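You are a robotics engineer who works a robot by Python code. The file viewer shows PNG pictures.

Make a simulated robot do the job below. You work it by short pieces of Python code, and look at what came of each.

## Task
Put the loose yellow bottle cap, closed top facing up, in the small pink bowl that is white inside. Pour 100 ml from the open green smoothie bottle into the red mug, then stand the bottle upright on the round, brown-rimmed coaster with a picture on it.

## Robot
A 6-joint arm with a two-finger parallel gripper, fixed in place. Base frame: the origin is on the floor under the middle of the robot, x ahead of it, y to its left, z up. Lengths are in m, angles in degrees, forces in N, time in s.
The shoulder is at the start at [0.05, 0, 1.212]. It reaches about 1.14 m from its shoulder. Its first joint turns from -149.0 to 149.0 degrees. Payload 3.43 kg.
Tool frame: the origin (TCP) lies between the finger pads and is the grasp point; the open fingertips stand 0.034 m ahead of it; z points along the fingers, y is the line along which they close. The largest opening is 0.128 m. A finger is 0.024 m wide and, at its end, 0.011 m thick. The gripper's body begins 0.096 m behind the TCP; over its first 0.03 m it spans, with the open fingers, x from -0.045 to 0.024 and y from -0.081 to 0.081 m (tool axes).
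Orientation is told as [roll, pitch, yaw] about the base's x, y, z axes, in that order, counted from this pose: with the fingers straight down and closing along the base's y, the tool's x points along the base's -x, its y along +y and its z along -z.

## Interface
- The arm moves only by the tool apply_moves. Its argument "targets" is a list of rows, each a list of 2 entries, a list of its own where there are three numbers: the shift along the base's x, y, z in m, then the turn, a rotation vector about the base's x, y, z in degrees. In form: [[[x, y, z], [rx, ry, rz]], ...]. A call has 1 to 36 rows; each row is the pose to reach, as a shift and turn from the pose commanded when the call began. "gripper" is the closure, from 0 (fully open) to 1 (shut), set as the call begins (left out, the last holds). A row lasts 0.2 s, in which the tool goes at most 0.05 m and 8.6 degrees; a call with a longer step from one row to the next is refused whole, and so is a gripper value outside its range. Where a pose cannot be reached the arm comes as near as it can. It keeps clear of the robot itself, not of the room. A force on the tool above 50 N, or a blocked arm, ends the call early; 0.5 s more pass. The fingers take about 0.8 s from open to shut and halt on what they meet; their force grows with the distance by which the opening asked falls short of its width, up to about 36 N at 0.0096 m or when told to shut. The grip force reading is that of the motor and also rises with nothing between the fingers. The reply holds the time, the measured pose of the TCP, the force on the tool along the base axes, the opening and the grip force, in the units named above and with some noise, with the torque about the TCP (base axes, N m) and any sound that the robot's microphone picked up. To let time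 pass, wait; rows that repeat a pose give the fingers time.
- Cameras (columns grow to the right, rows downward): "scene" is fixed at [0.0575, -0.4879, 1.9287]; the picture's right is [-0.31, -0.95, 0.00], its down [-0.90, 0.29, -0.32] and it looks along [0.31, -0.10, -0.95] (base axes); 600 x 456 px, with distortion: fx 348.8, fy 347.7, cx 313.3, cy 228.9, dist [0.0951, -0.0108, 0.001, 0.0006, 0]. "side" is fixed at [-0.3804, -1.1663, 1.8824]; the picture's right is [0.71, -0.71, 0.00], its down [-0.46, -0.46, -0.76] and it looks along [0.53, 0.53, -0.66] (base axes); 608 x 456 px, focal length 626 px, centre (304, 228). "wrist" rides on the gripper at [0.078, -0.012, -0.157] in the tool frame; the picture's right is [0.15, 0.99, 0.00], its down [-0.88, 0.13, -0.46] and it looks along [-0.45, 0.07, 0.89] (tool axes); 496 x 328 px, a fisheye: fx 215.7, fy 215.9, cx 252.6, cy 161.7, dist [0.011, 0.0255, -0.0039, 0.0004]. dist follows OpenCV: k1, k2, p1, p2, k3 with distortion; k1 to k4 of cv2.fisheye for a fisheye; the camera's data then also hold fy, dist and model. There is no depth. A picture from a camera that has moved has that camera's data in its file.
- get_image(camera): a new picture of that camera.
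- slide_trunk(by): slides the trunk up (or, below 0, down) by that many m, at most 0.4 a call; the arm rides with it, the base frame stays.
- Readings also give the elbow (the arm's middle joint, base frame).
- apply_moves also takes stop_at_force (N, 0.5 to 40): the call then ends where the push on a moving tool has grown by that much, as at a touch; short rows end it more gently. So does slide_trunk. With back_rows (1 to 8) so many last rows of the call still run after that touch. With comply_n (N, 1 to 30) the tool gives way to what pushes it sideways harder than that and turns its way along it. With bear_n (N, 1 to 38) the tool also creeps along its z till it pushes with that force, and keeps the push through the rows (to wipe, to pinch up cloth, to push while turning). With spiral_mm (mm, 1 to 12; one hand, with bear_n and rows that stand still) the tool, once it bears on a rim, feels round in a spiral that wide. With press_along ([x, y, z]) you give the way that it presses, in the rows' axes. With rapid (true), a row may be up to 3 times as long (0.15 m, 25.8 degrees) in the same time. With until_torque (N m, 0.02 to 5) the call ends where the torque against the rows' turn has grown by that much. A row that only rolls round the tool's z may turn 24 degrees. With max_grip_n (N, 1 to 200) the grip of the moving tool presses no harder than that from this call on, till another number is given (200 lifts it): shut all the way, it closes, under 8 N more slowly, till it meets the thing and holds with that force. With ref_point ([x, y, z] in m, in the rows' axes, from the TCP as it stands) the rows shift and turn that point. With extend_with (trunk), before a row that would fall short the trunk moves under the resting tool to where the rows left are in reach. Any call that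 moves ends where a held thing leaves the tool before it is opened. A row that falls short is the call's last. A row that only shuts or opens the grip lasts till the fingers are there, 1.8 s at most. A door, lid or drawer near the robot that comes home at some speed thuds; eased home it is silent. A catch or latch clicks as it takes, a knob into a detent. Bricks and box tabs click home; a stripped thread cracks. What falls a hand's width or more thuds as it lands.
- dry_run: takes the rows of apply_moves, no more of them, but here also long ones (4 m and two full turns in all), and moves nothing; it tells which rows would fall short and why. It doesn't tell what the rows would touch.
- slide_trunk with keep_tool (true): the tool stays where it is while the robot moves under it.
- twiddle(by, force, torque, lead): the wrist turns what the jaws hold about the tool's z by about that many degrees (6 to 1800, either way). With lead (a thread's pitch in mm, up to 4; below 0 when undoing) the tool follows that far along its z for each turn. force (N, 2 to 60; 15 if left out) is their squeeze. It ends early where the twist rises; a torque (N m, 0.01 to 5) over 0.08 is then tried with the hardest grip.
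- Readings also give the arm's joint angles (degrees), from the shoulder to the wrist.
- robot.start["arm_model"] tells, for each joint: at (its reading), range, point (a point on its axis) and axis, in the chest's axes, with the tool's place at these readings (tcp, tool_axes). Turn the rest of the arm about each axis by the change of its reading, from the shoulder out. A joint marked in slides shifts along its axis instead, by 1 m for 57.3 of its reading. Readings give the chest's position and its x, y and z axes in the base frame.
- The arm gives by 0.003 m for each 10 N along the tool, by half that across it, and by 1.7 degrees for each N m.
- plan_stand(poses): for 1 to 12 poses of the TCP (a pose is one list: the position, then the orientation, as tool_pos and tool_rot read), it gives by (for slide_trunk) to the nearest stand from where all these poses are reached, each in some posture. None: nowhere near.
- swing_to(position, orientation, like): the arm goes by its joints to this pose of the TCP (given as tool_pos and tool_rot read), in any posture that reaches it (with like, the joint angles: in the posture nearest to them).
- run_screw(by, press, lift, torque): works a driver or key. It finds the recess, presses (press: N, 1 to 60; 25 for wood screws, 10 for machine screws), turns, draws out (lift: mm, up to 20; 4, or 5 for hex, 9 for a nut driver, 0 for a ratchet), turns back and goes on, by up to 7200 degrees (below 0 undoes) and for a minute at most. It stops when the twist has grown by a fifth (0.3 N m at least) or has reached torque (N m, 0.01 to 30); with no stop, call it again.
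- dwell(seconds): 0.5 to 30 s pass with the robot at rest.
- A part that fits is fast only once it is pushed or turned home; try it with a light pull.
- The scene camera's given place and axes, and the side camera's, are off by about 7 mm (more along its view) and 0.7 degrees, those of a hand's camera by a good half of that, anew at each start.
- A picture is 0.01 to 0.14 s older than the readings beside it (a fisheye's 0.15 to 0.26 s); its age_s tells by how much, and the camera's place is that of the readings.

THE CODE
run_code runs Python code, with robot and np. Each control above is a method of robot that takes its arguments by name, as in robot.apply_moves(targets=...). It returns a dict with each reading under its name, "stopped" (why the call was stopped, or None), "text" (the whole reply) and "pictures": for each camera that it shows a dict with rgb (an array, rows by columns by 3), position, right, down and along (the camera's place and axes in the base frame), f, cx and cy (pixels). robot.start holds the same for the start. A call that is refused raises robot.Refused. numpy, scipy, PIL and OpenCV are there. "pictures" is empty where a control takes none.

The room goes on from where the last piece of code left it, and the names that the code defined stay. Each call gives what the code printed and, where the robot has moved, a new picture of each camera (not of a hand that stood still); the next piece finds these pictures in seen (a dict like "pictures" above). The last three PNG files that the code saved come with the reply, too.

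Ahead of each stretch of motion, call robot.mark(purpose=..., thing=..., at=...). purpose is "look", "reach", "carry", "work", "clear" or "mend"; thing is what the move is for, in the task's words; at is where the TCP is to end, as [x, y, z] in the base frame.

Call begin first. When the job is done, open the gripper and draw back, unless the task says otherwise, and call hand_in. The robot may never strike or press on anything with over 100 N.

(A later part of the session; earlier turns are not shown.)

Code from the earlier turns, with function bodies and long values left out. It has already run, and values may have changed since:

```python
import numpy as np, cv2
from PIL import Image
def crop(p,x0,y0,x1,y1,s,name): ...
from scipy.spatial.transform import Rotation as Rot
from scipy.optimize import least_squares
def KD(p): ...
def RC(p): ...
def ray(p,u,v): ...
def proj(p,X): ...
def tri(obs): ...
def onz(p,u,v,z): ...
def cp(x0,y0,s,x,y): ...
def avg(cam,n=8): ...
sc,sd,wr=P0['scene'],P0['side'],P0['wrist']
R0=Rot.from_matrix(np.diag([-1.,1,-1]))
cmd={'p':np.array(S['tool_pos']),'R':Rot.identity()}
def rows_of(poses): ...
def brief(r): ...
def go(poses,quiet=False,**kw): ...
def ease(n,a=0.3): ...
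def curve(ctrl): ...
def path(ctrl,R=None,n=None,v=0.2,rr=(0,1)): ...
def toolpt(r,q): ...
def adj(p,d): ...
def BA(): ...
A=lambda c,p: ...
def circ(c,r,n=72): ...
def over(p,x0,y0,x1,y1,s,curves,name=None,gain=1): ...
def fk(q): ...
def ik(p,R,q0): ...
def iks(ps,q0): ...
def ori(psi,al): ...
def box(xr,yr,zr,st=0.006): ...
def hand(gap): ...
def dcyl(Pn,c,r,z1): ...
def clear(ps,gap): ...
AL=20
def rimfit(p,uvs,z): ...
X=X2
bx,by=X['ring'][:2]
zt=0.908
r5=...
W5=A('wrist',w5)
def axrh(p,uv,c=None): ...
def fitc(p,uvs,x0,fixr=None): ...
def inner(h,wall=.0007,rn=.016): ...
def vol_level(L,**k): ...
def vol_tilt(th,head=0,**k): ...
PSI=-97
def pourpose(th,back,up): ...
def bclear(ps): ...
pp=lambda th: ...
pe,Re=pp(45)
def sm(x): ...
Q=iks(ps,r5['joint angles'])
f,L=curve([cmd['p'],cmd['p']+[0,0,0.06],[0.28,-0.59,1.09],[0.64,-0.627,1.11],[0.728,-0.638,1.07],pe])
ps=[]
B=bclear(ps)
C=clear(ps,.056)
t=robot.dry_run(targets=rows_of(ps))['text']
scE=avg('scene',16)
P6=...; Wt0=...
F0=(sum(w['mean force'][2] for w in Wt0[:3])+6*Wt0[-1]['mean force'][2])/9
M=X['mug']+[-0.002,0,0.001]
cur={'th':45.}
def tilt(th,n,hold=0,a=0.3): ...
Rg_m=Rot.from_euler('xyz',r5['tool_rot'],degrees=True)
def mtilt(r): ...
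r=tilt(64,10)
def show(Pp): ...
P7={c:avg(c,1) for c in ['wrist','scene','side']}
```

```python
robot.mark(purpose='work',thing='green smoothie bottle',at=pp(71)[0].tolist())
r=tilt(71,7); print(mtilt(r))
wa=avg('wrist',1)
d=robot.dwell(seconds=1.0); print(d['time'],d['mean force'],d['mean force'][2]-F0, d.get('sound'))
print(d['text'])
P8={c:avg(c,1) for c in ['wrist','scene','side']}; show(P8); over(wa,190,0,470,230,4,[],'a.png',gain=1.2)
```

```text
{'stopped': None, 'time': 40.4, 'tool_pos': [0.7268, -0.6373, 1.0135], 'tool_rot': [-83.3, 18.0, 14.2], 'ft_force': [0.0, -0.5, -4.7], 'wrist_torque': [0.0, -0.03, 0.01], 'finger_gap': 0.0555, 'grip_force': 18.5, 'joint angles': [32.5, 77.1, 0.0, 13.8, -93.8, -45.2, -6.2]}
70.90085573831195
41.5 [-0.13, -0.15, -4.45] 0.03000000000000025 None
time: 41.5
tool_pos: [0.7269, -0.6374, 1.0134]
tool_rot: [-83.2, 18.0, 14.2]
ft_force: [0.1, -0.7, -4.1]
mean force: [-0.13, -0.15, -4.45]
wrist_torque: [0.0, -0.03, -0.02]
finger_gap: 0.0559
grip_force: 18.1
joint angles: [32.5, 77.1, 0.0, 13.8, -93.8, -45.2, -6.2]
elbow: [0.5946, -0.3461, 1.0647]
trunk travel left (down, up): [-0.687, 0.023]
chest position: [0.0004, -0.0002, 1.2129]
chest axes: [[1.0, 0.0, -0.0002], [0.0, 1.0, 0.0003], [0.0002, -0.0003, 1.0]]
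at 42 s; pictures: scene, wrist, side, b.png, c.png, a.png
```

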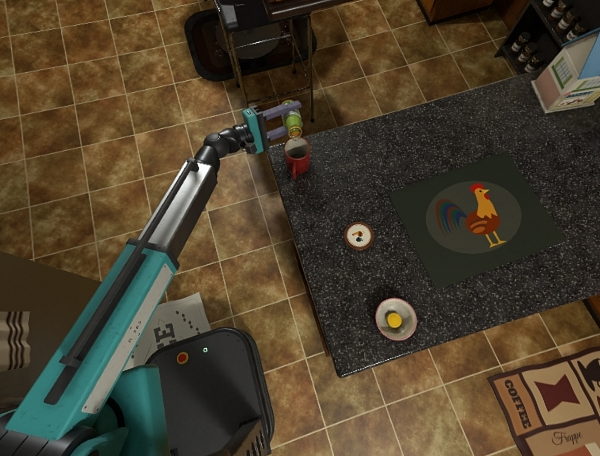

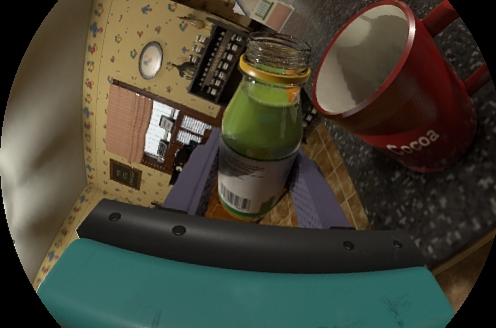

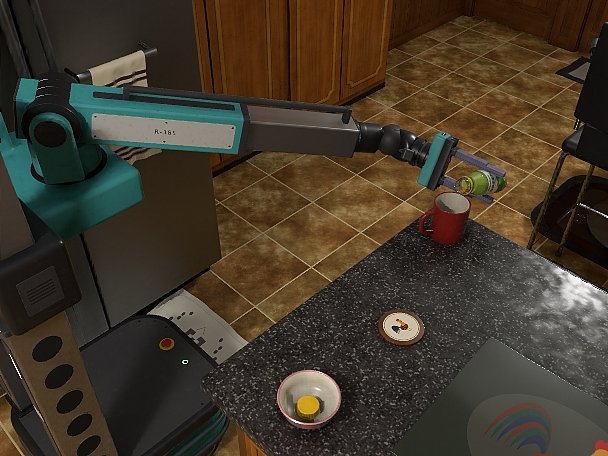

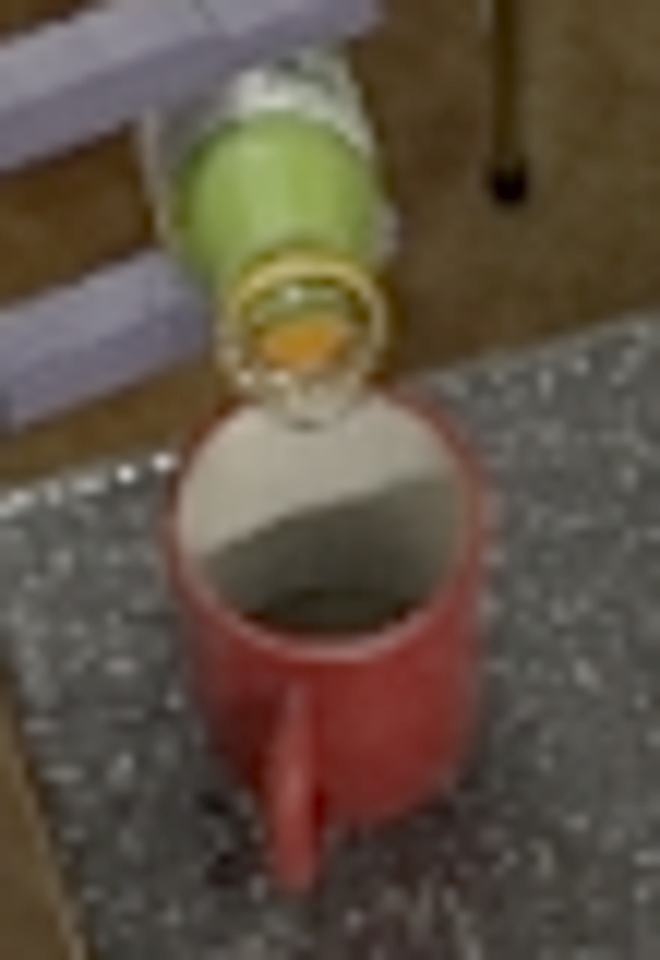

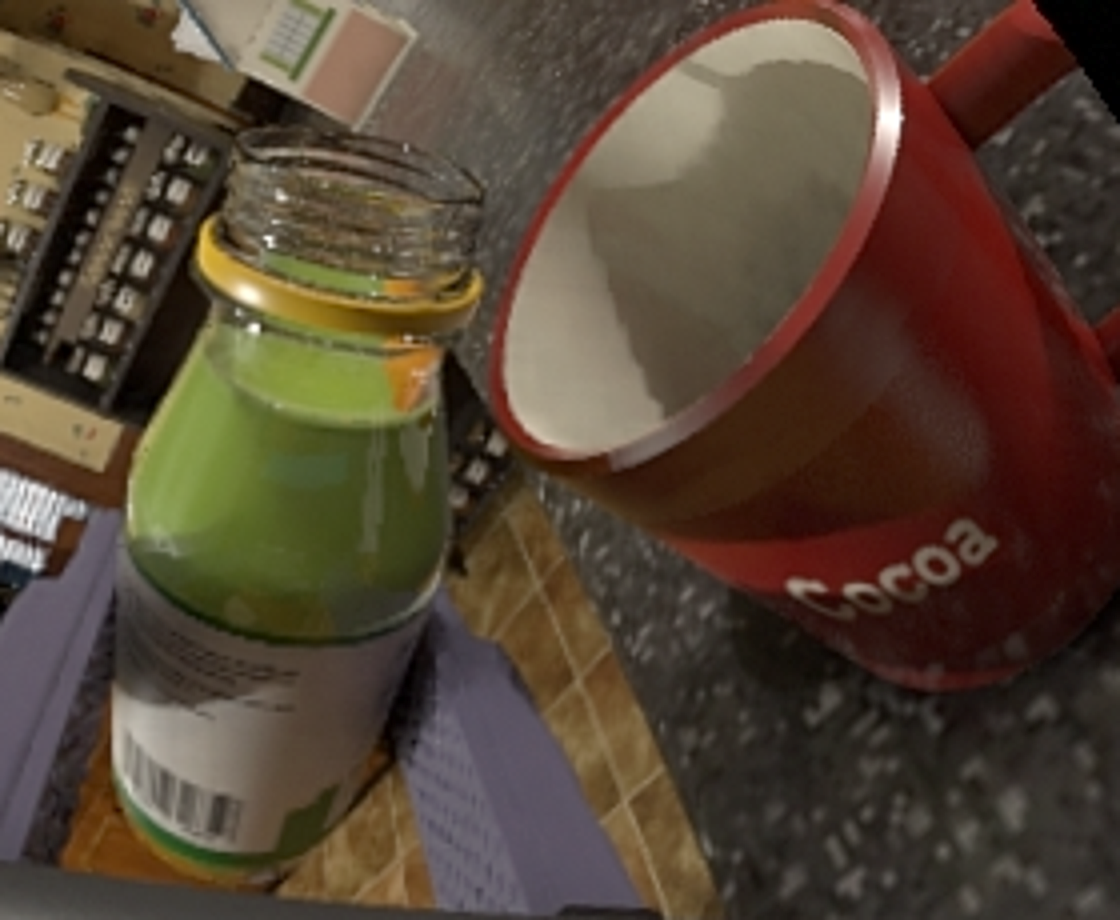

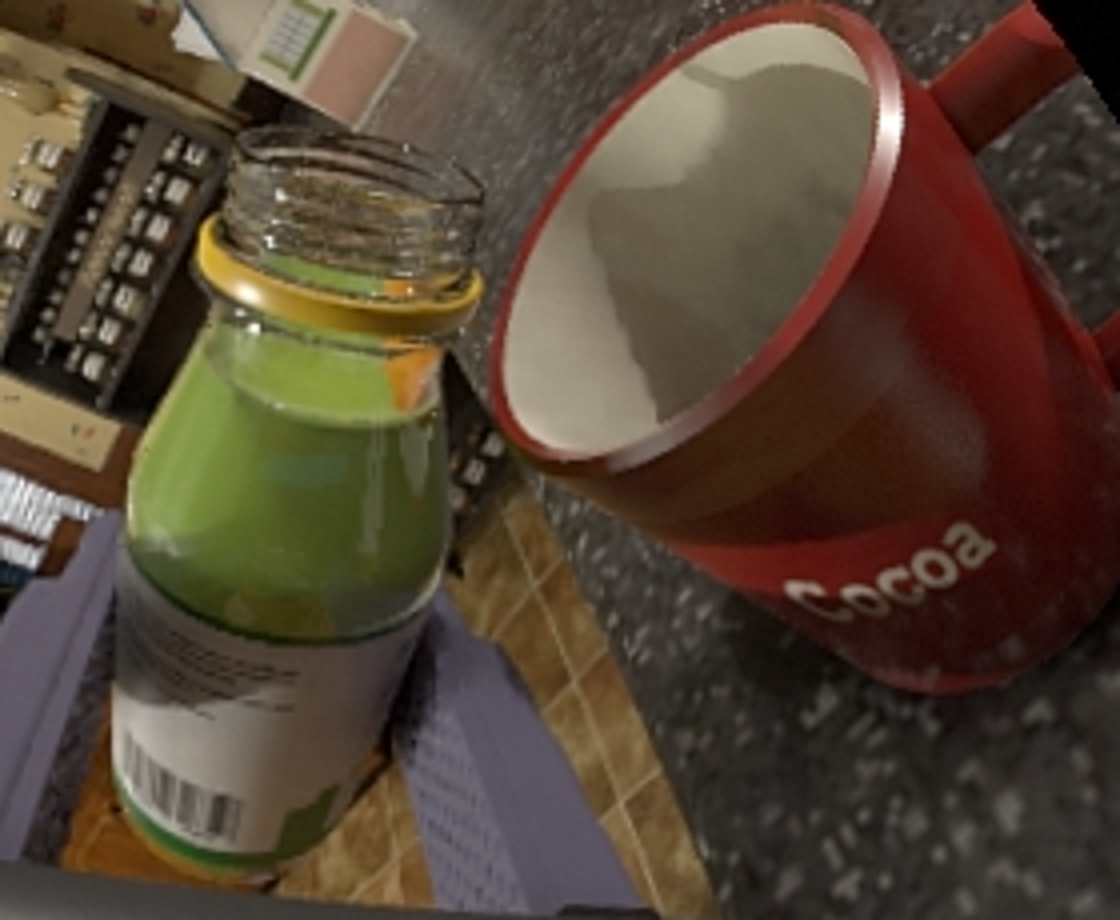

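```python
r8=d; F0=(9*F0+d['mean force'][2])/10
P8={c:avg(c,8) for c in ['wrist','scene','side']}
# bottle frame from the upright picture w5 (bottle is fixed in the hand)
ty=(Rg_m*R0).apply([0,1,0]); cB=np.array([bx,by,0])+0.0017*ty
def bpt(uv,h):
    q=onz(W5,*uv,zt+h)-cB; return round(q@ty*1000,1), round(q[:2]@np.cross(ty,[0,0,1])[:2]*1000,1)
for a in [(385,352),(390,380),(397,408)]: print(bpt(cp(190,0,4,*a),.119))
crop(P8['wrist'],265,45,325,120,14,'a.png'); crop(P8['side'],450,165,500,205,18,'b.png')
for wall,rn in [(.0007,.016),(.002,.015),(.003,.0145)]:
    k=dict(wall=wall,rn=rn); t=np.radians(70.9)
    for u in (.0105,.012):
        head=(rn-u)*np.sin(t)-(.1495-.119)*np.cos(t); V=vol_tilt(70.9,head,**k)
        print(wall,u,round(V),round(vol_level(.1495,**k)),[(th,round(V-vol_tilt(th,**k))) for th in (74,76,78,80,82,84,86,88,90)])
```

```text
(np.float64(11.7), np.float64(-5.2))
(np.float64(11.7), np.float64(4.2))
(np.float64(12.1), np.float64(12.4))
0.0007 0.0105 186 284 [(74, -2), (76, 16), (78, 35), (80, 55), (82, 75), (84, 95), (86, 114), (88, 132), (90, 149)]
0.0007 0.012 179 284 [(74, -10), (76, 8), (78, 27), (80, 47), (82, 68), (84, 87), (86, 107), (88, 125), (90, 142)]
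0.002 0.0105 170 256 [(74, -8), (76, 9), (78, 27), (80, 45), (82, 65), (84, 83), (86, 102), (88, 119), (90, 135)]
0.002 0.012 163 256 [(74, -15), (76, 2), (78, 20), (80, 38), (82, 58), (84, 76), (86, 95), (88, 112), (90, 128)]
0.003 0.0105 158 237 [(74, -10), (76, 5), (78, 22), (80, 40), (82, 58), (84, 76), (86, 94), (88, 111), (90, 126)]
0.003 0.012 152 237 [(74, -16), (76, -1), (78, 16), (80, 34), (82, 52), (84, 70), (86, 88), (88, 105), (90, 120)]
at 42 s; pictures: a.png, b.png
```

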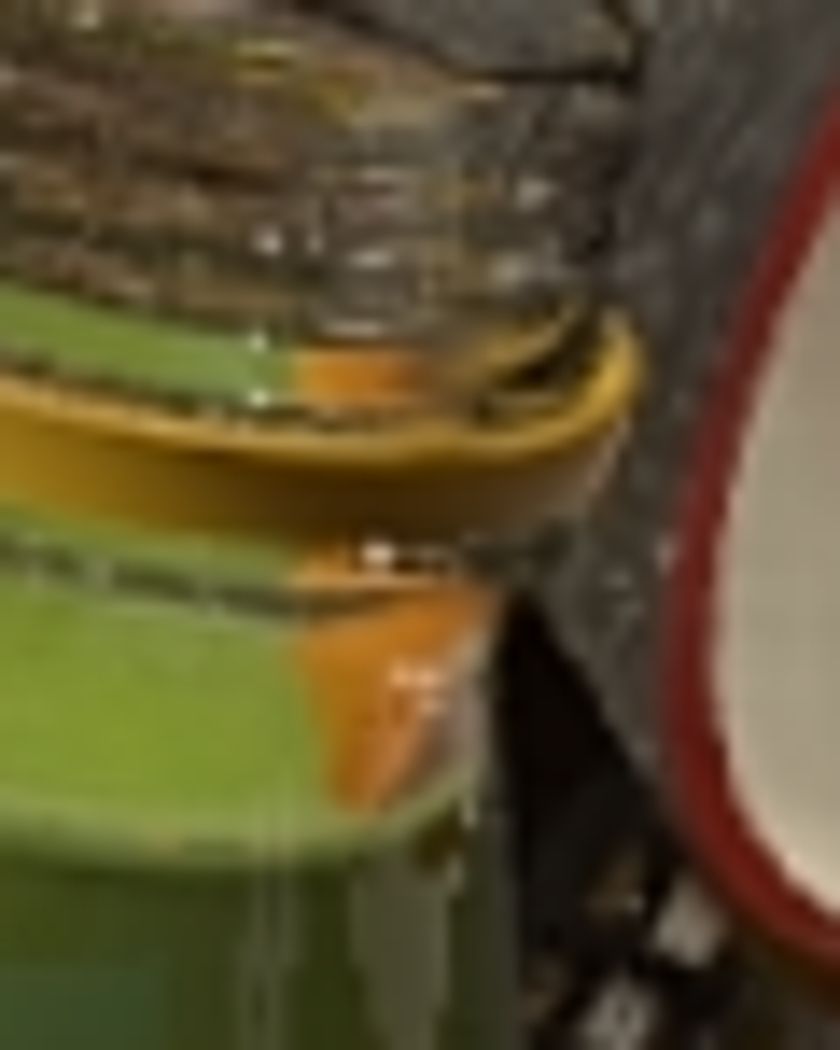

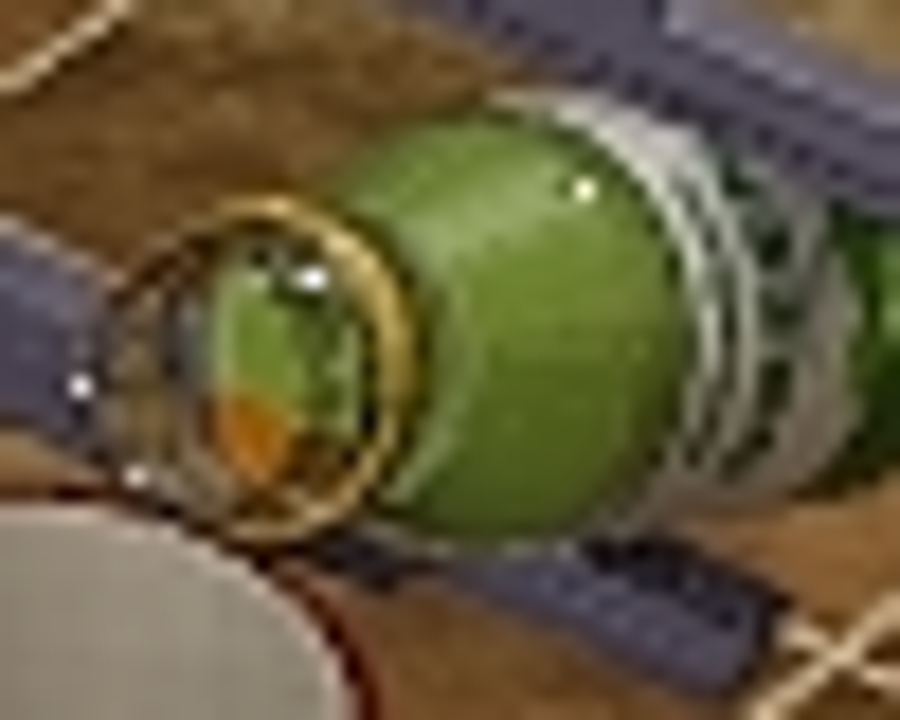

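```python
robot.mark(purpose='work',thing='green smoothie bottle',at=pp(82)[0].tolist())
r=tilt(82,12); print(mtilt(r))
seq=[avg('wrist',1)]; ds=[]
for i in range(3):
    d=robot.dwell(seconds=1.0); ds.append(d); seq.append(avg('wrist',1)); print(d['time'],d['mean force'],round(d['mean force'][2]-F0,2),mtilt(d))
    if d['mean force'][2]-F0>0.95: 
        r=tilt(74,3); break
P9={c:avg(c,1) for c in ['wrist','scene','side']}; show(P9)
ims=[over(w,230,0,420,150,3,[],gain=1.2) for w in seq]
while len(ims)<4: ims.append(ims[-1])
Image.fromarray(np.vstack([np.hstack(ims[:2]),np.hstack(ims[2:4])])).save('c.png')
```

```text
{'stopped': None, 'time': 44.2, 'tool_pos': [0.7286, -0.6395, 1.0284], 'tool_rot': [-87.4, 7.8, 13.2], 'ft_force': [-0.2, -1.0, -4.0], 'wrist_torque': [-0.03, -0.02, 0.04], 'finger_gap': 0.0555, 'grip_force': 18.5, 'joint angles': [32.6, 76.9, 0.0, 13.7, -99.6, -45.2, 8.2]}
81.85257046581846
45.2 [-0.3, 0.22, -4.06] 0.42 81.85257046581846
46.3 [-0.01, 0.3, -3.62] 0.86 81.85257046581846
47.4 [0.0, 0.04, -3.6] 0.88 81.85257046581846
at 48 s; pictures: scene, wrist, side, a.png, b.png, c.png
```

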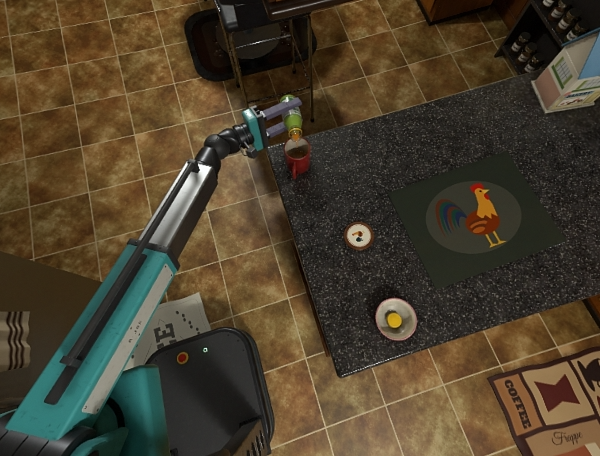

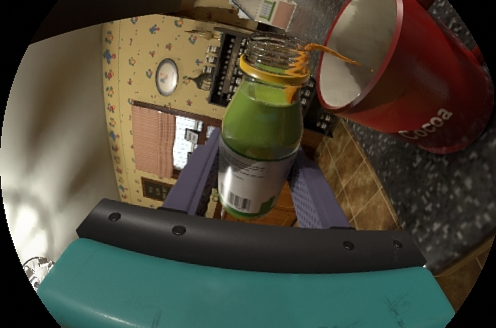

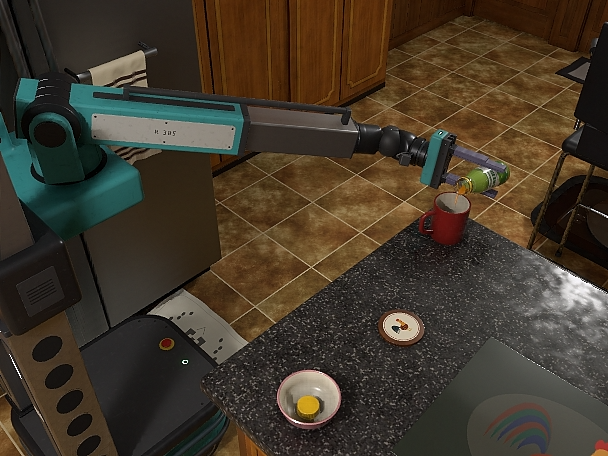

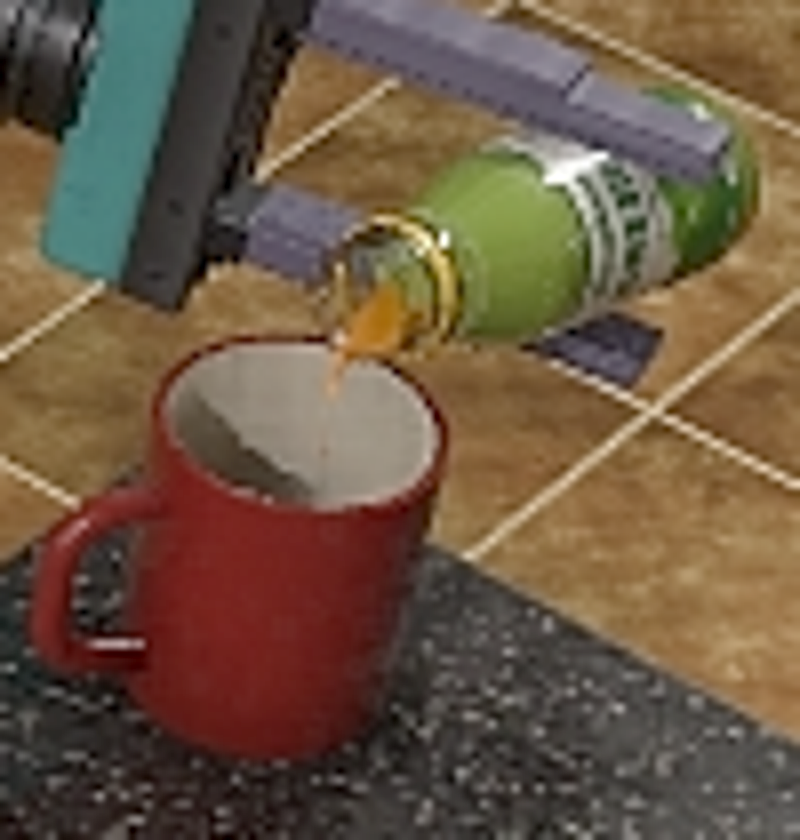

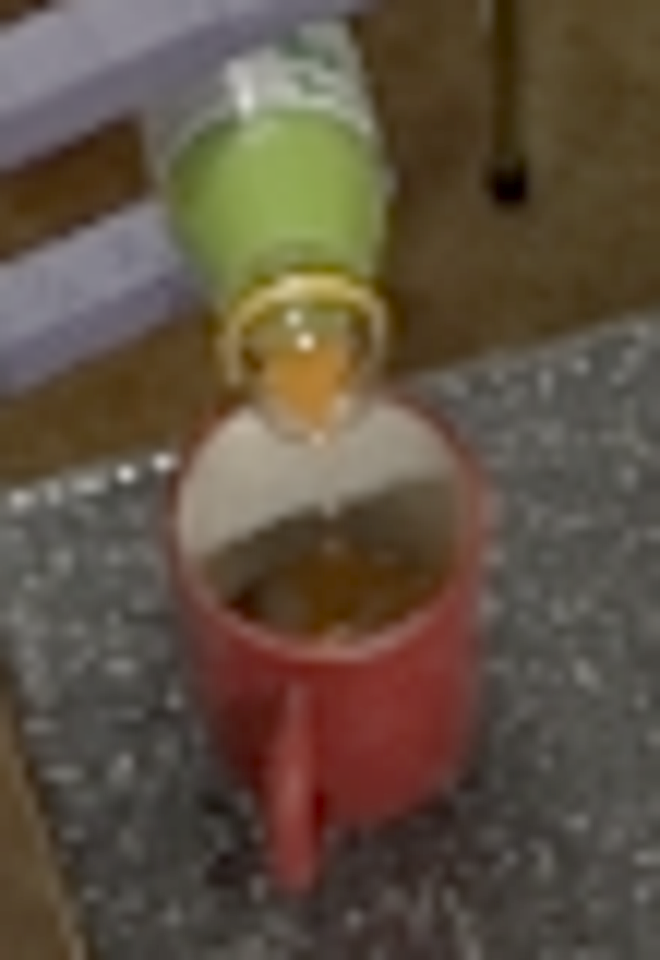

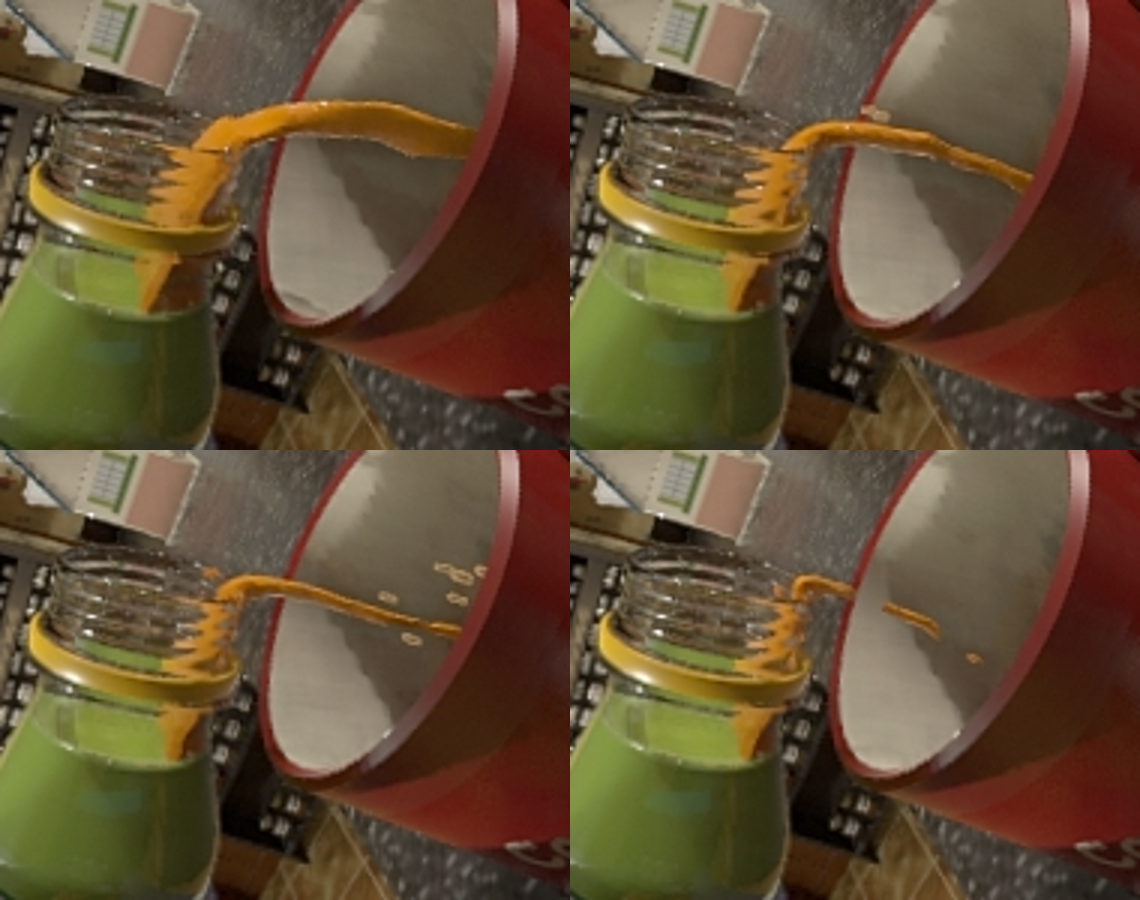

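```python
d9=robot.dwell(seconds=6.0); print(d9['time'],d9['mean force'],round(d9['mean force'][2]-F0,3))
P9={c:avg(c,n) for c,n in [('wrist',4),('side',2),('scene',16)]}
Mm=X['mug']
a=over(A('scene',scE),282,134,314,166,18,[circ([Mm[0],Mm[1],zt+h],.035,60) for h in (.008,)],gain=1.9)
b=over(A('scene',P9['scene']),282,134,314,166,18,[circ([Mm[0],Mm[1],zt+h],.036,60) for h in (.025,)],gain=1.9)
a2=over(A('scene',scE),282,134,314,166,18,[],gain=1.9)
b2=over(A('scene',P9['scene']),282,134,314,166,18,[],gain=1.9)
Image.fromarray(np.vstack([np.hstack([a,b]),np.hstack([a2,b2])])).save('a.png')
over(A('wrist',wr),155,40,220,100,16,[circ(Mm,.041),circ(Mm,.0365),circ([Mm[0],Mm[1],zt+.008],.034)],'b.png',gain=1.7)
over(A('wrist',P9['wrist']),230,0,420,150,6,[],'c.png',gain=1.2)
```

```text
55.8 [-0.02, 0.1, -3.61] 0.867
at 56 s; pictures: scene, wrist, side, a.png, b.png, c.png
```

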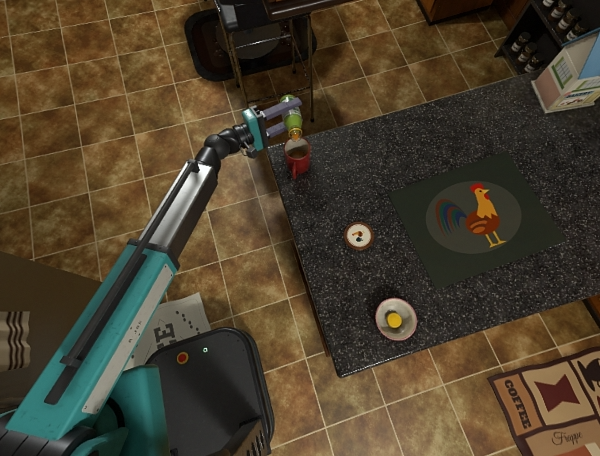

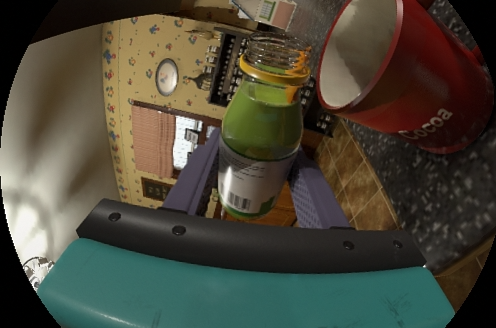

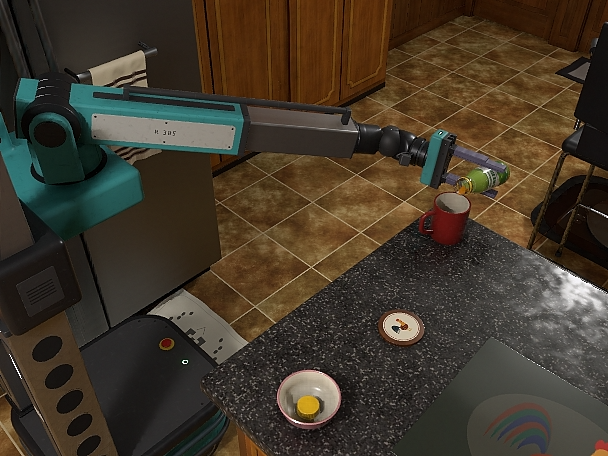

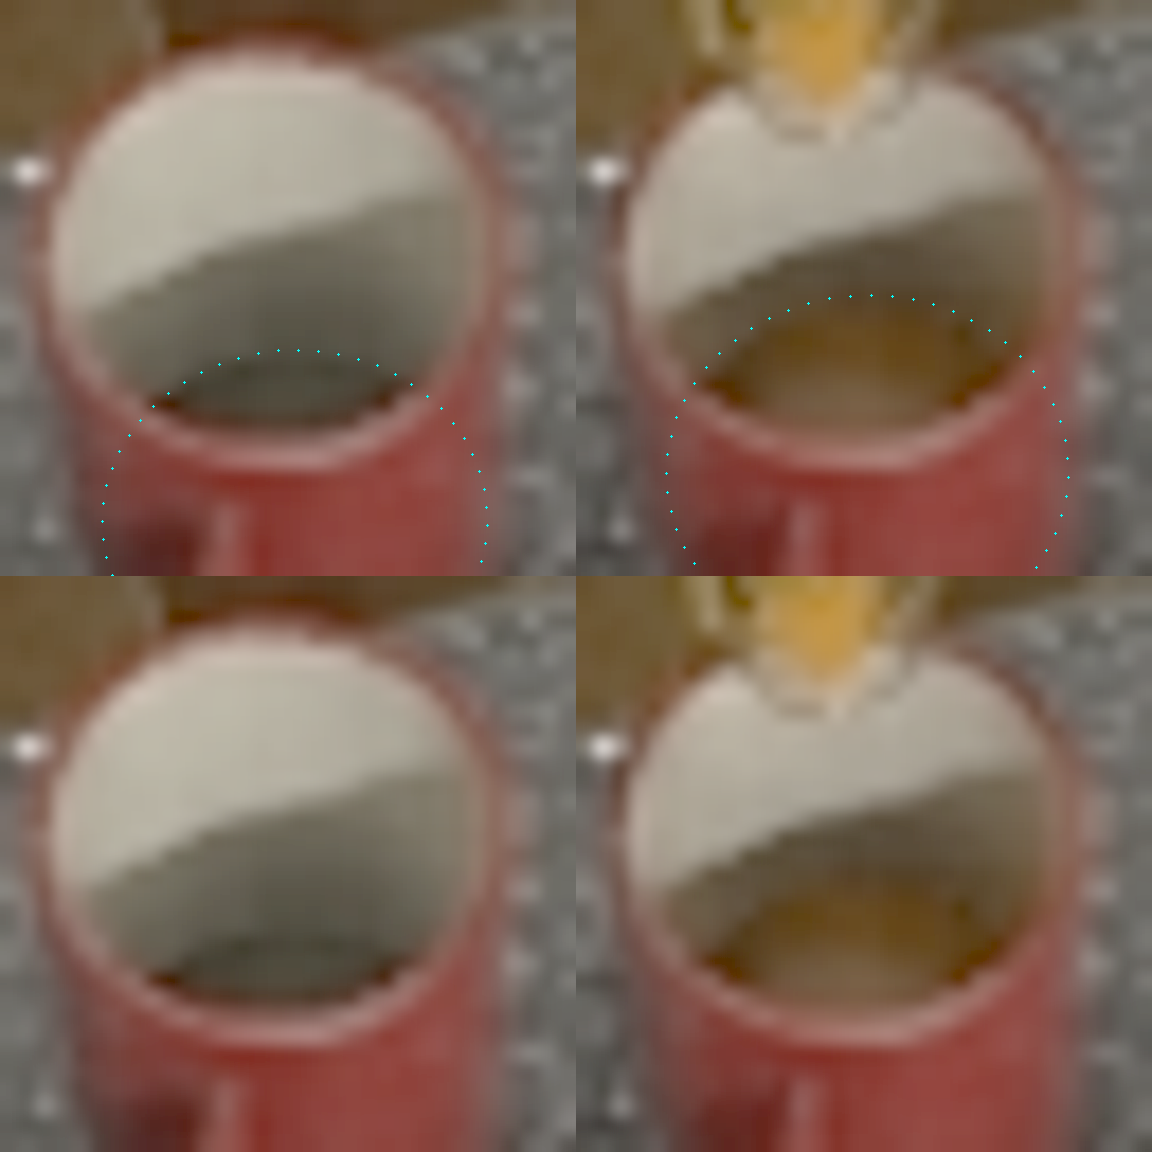

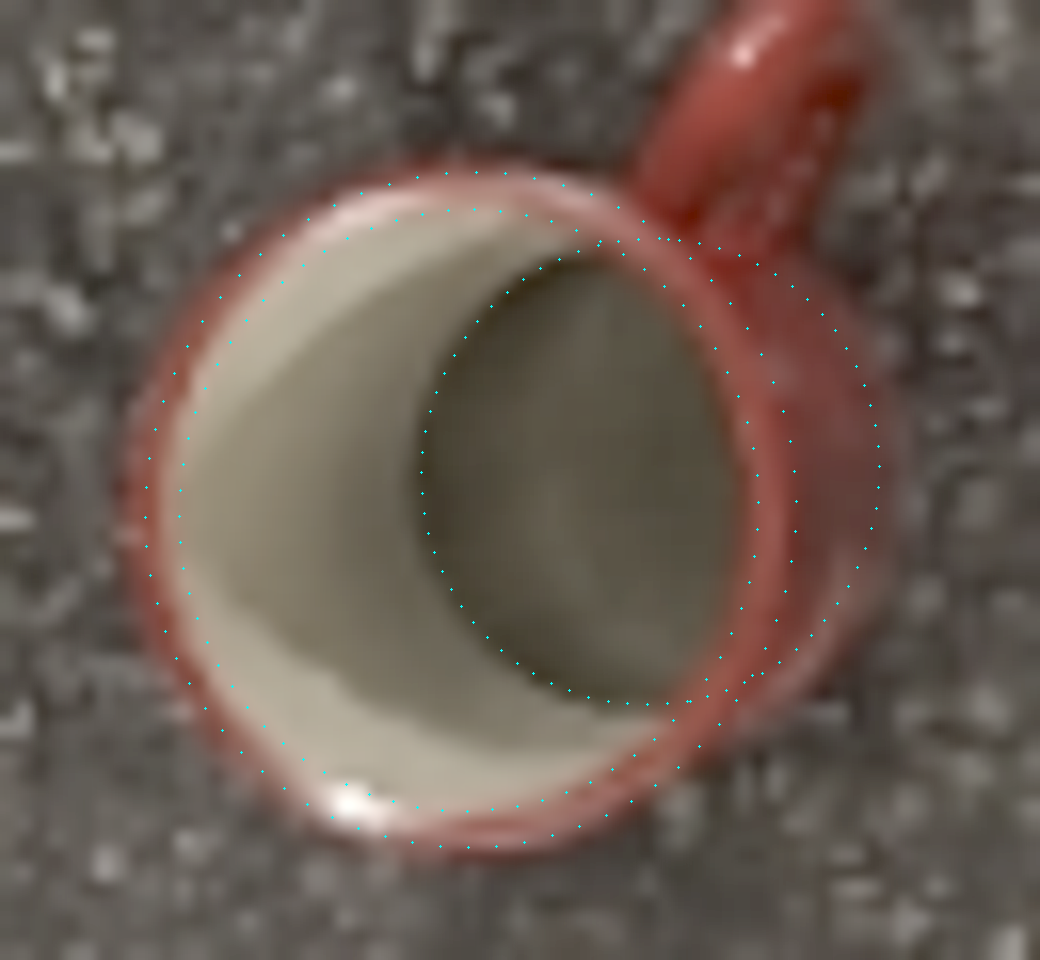

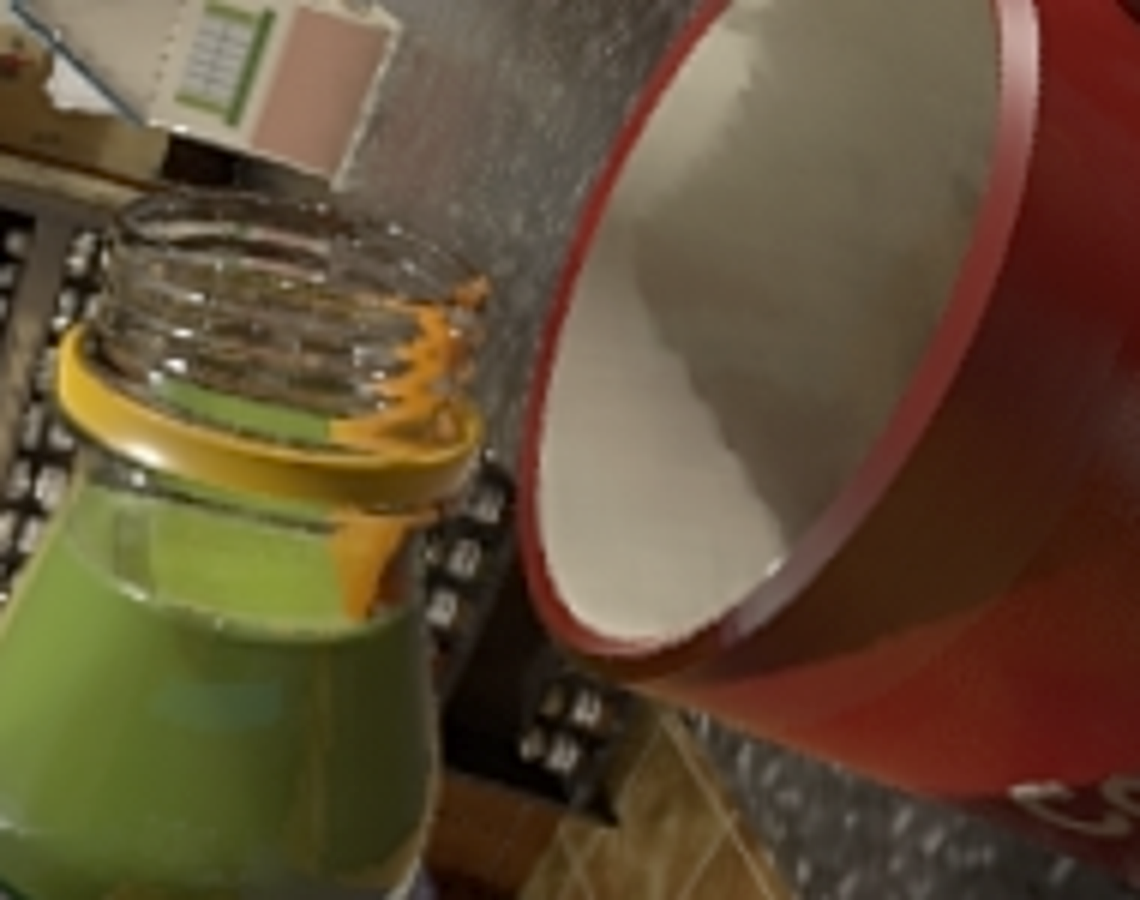

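```python
from scipy.ndimage import map_coordinates
for a in [(330,540),(339,580),(347,612)]: print(bpt(cp(230,0,6,*a),.119))
def vol_u(th,u,**k):
    t=np.radians(th); rn=k.get('rn',.016); return vol_tilt(th,(rn-u)*np.sin(t)-(.1495-.119)*np.cos(t),**k)
for wall in (0,.0007,.0015,.0025): print(wall,vol_u(70.9,.0118,wall=wall),vol_u(70.9,.0118,wall=wall)-vol_u(81.85,.0111,wall=wall))
# mug inner rim from the wrist pictures
def inner_edge(p,seed):
    im=p['rgb'].astype(float); m=((im[...,1]+2)/(im[...,0]+2)>0.66).astype(np.uint8)
    n,lab=cv2.connectedComponents(m,connectivity=4); mm=(lab==lab[seed[1],seed[0]]).astype(np.uint8)
    mm=cv2.resize(mm,None,fx=4,fy=4,interpolation=cv2.INTER_NEAREST)
    c=max(cv2.findContours(mm,cv2.RETR_EXTERNAL,cv2.CHAIN_APPROX_NONE)[0],key=len)[:,0]
    return (c[::12]+.5)/4-.5
obs=[(A('wrist',p),inner_edge(p,s_)) for p,s_ in [(P6['wrist'],(380,95)),(P7['wrist'],(365,65)),(P8['wrist'],(360,60)),(wr,(180,72))]]
print([len(e) for p,e in obs])
rays=[[ray(p,*uv) for uv in e] for p,e in obs]
def fr(x,rs): return np.array([np.hypot(*((o+d*(x[2]-o[2])/d[2])[:2]-x[:2]))-x[3] for o,d in rs])
for rs in rays:
    s_=least_squares(lambda x:fr([x[0],x[1],1.0042,x[2]],rs),[.623,-.625,.037],loss='soft_l1',f_scale=.0005);print(s_.x,np.std(s_.fun))
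s_=least_squares(lambda x:fr(x,sum(rays[:3],[])),[.623,-.625,1.004,.037],loss='soft_l1',f_scale=.0005);print(s_.x,np.std(s_.fun)); mg=s_.x
W6=A('wrist',P6['wrist'])
over(W6,305,45,496,220,6,[circ([mg[0],mg[1],zt+h],rr_,100) for h,rr_ in [(.0965,.0405),(.06,.0395),(.02,.0385),(.008,.037),(0,.033)]],'a.png',gain=1.8)
# level profile along the far wall, in the scene camera
def wallprof(p,c,rfun,zs,angs):
    o=[]
    for z in zs:
        Q=np.c_[c[0]+rfun(z)*np.cos(angs),c[1]+rfun(z)*np.sin(angs),0*angs+zt+z]; U=proj(p,Q)
        o.append([map_coordinates(p['rgb'][...,k].astype(float),[U[:,1],U[:,0]],order=3).mean() for k in range(3)])
    return np.array(o)
zs=np.arange(-.004,.046,.002); angs=np.radians(np.linspace(-14-35,-14+35,25)); rf=lambda z:.035+.002*z/.096
print(np.c_[zs*1000,wallprof(A('scene',scE),Mm,rf,zs,angs),wallprof(A('scene',P9['scene']),Mm,rf,zs,angs)].round(1))
```

```text
(np.float64(10.6), np.float64(-2.0))
(np.float64(10.9), np.float64(6.5))
(np.float64(11.2), np.float64(12.6))
0 188.37876241261588 65.66490307044879
0.0007 179.70489073510973 63.571846704533755
0.0015 170.01799247964914 61.15498896892632
0.0025 158.29229297311778 58.078202565899716
[131, 139, 136, 748]
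[ 0.6205 -0.6236  0.0366] 0.0010928946736560522
[ 0.6216 -0.6218  0.0369] 0.0015868249624311096
[ 0.6211 -0.6274  0.038 ] 0.001535756442841693
[17.573  -4.155  17.2445] 19.337006565316607
[ 0.6221 -0.6177  1.0081  0.0354] 0.002140790746280607
[[-4.  30.2 21.5 14.2 54.1 30.6 14.1]
 [-2.  27.2 20.3 12.9 50.8 28.5 11.5]
 [ 0.  25.1 19.5 12.2 48.3 26.9  9.4]
 [ 2.  24.2 19.5 12.2 46.3 25.5  7.7]
 [ 4.  25.  21.1 13.6 44.7 24.3  6.3]
 [ 6.  27.5 24.1 16.4 43.7 23.4  5.3]
 [ 8.  30.9 27.7 19.8 43.1 22.8  4.7]
 [10.  34.  30.8 22.6 42.6 22.5  4.4]
 [12.  36.  32.8 24.3 41.9 22.1  4.3]
 [14.  37.2 33.8 25.1 40.9 21.6  4.2]
 [16.  37.9 34.4 25.5 39.5 21.   4.2]
 [18.  38.6 35.  26.  38.1 20.6  4.6]
 [20.  39.5 35.9 26.7 37.  20.7  5.6]
 [22.  40.6 36.9 27.6 36.4 21.4  7.1]
 [24.  41.9 38.2 28.7 36.  22.4  8.8]
 [26.  43.4 39.7 29.9 35.8 23.3 10.5]
 [28.  45.2 41.4 31.3 35.8 24.3 12. ]
 [30.  47.2 43.3 32.9 36.  25.4 13.4]
 [32.  49.  45.  34.2 36.5 26.4 14.7]
 [34.  50.3 46.1 35.  36.7 27.1 15.5]
 [36.  50.9 46.7 35.1 36.4 27.2 15.7]
 [38.  51.9 47.4 35.4 36.5 27.6 15.8]
 [40.  54.9 50.2 37.6 39.  30.3 18.1]
 [42.  61.9 56.9 43.7 46.  37.3 24.7]
 [44.  73.2 67.8 54.  57.7 49.1 36.1]]
at 56 s; pictures: a.png
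```

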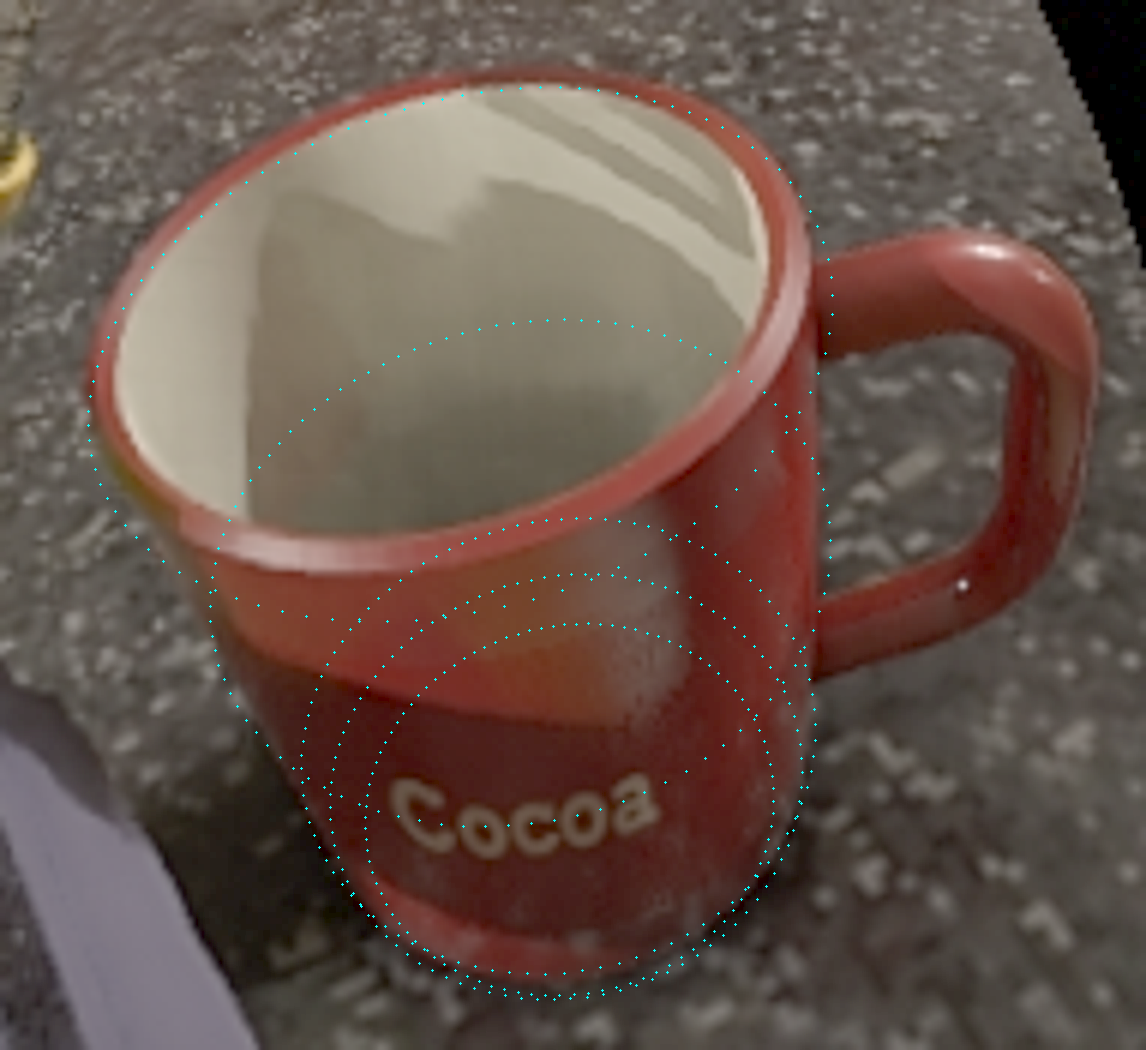

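```python
robot.mark(purpose='work',thing='green smoothie bottle',at=pp(85.4)[0].tolist())
r=tilt(85.4,6); print(mtilt(r))
da=robot.dwell(seconds=2.0); print(da['time'],da['mean force'],round(da['mean force'][2]-F0,3))
db=robot.dwell(seconds=6.0); print(db['time'],db['mean force'],round(db['mean force'][2]-F0,3),mtilt(db))
print('model increment',vol_u(81.85,.011)-vol_tilt(mtilt(db),(0.016-.011)*np.sin(np.radians(81.85))-.0305*np.cos(np.radians(81.85))))
P10={c:avg(c,n) for c,n in [('wrist',4),('side',2),('scene',24)]}
print(np.c_[zs*1000,wallprof(A('scene',P9['scene']),Mm,rf,zs,angs),wallprof(A('scene',P10['scene']),Mm,rf,zs,angs)].round(1))
b=over(A('scene',P10['scene']),282,134,314,166,18,[circ([Mm[0],Mm[1],zt+h],rf(h),60) for h in (.0328,)],gain=1.9)
b2=over(A('scene',P10['scene']),282,134,314,166,18,[],gain=1.9)
Image.fromarray(np.hstack([b,b2])).save('a.png')
over(A('wrist',P10['wrist']),230,0,420,150,6,[],'c.png',gain=1.2)
```

```text
{'stopped': None, 'time': 57.5, 'tool_pos': [0.7282, -0.6384, 1.0329], 'tool_rot': [-88.2, 4.5, 13.2], 'ft_force': [0.5, 0.4, -3.5], 'wrist_torque': [0.0, -0.06, -0.01], 'finger_gap': 0.0555, 'grip_force': 18.3, 'joint angles': [32.7, 77.0, 0.0, 13.7, -100.6, -45.3, 12.1]}
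85.2247283869006
59.5 [-0.01, 0.14, -3.52] 0.957
65.5 [-0.02, 0.11, -3.48] 0.997 85.2247283869006
model increment 33.403523778487255
[[-4.  54.1 30.6 14.1 69.1 42.2 22.1]
 [-2.  50.8 28.5 11.5 67.1 41.4 21.1]
 [ 0.  48.3 26.9  9.4 65.4 40.6 20.3]
 [ 2.  46.3 25.5  7.7 63.6 39.8 19.4]
 [ 4.  44.7 24.3  6.3 61.8 38.6 18.3]
 [ 6.  43.7 23.4  5.3 60.  37.4 17.1]
 [ 8.  43.1 22.8  4.7 58.3 36.1 15.9]
 [10.  42.6 22.5  4.4 56.7 34.8 14.8]
 [12.  41.9 22.1  4.3 55.2 33.5 13.7]
 [14.  40.9 21.6  4.2 53.8 32.4 12.8]
 [16.  39.5 21.   4.2 52.6 31.4 12.1]
 [18.  38.1 20.6  4.6 51.3 30.5 11.5]
 [20.  37.  20.7  5.6 49.5 29.2 10.5]
 [22.  36.4 21.4  7.1 46.9 27.3  9.2]
 [24.  36.  22.4  8.8 44.  25.4  8. ]
 [26.  35.8 23.3 10.5 42.  24.8  8.1]
 [28.  35.8 24.3 12.  42.  26.5 10.6]
 [30.  36.  25.4 13.4 43.8 30.1 15.2]
 [32.  36.5 26.4 14.7 46.3 34.5 20.5]
 [34.  36.7 27.1 15.5 48.2 38.  25. ]
 [36.  36.4 27.2 15.7 48.6 40.  27.6]
 [38.  36.5 27.6 15.8 48.1 40.9 28.9]
 [40.  39.  30.3 18.1 48.8 42.7 30.7]
 [42.  46.  37.3 24.7 53.3 47.9 35.8]
 [44.  57.7 49.1 36.1 62.8 57.7 45.4]]
at 66 s; pictures: scene, wrist, side, a.png, c.png
```

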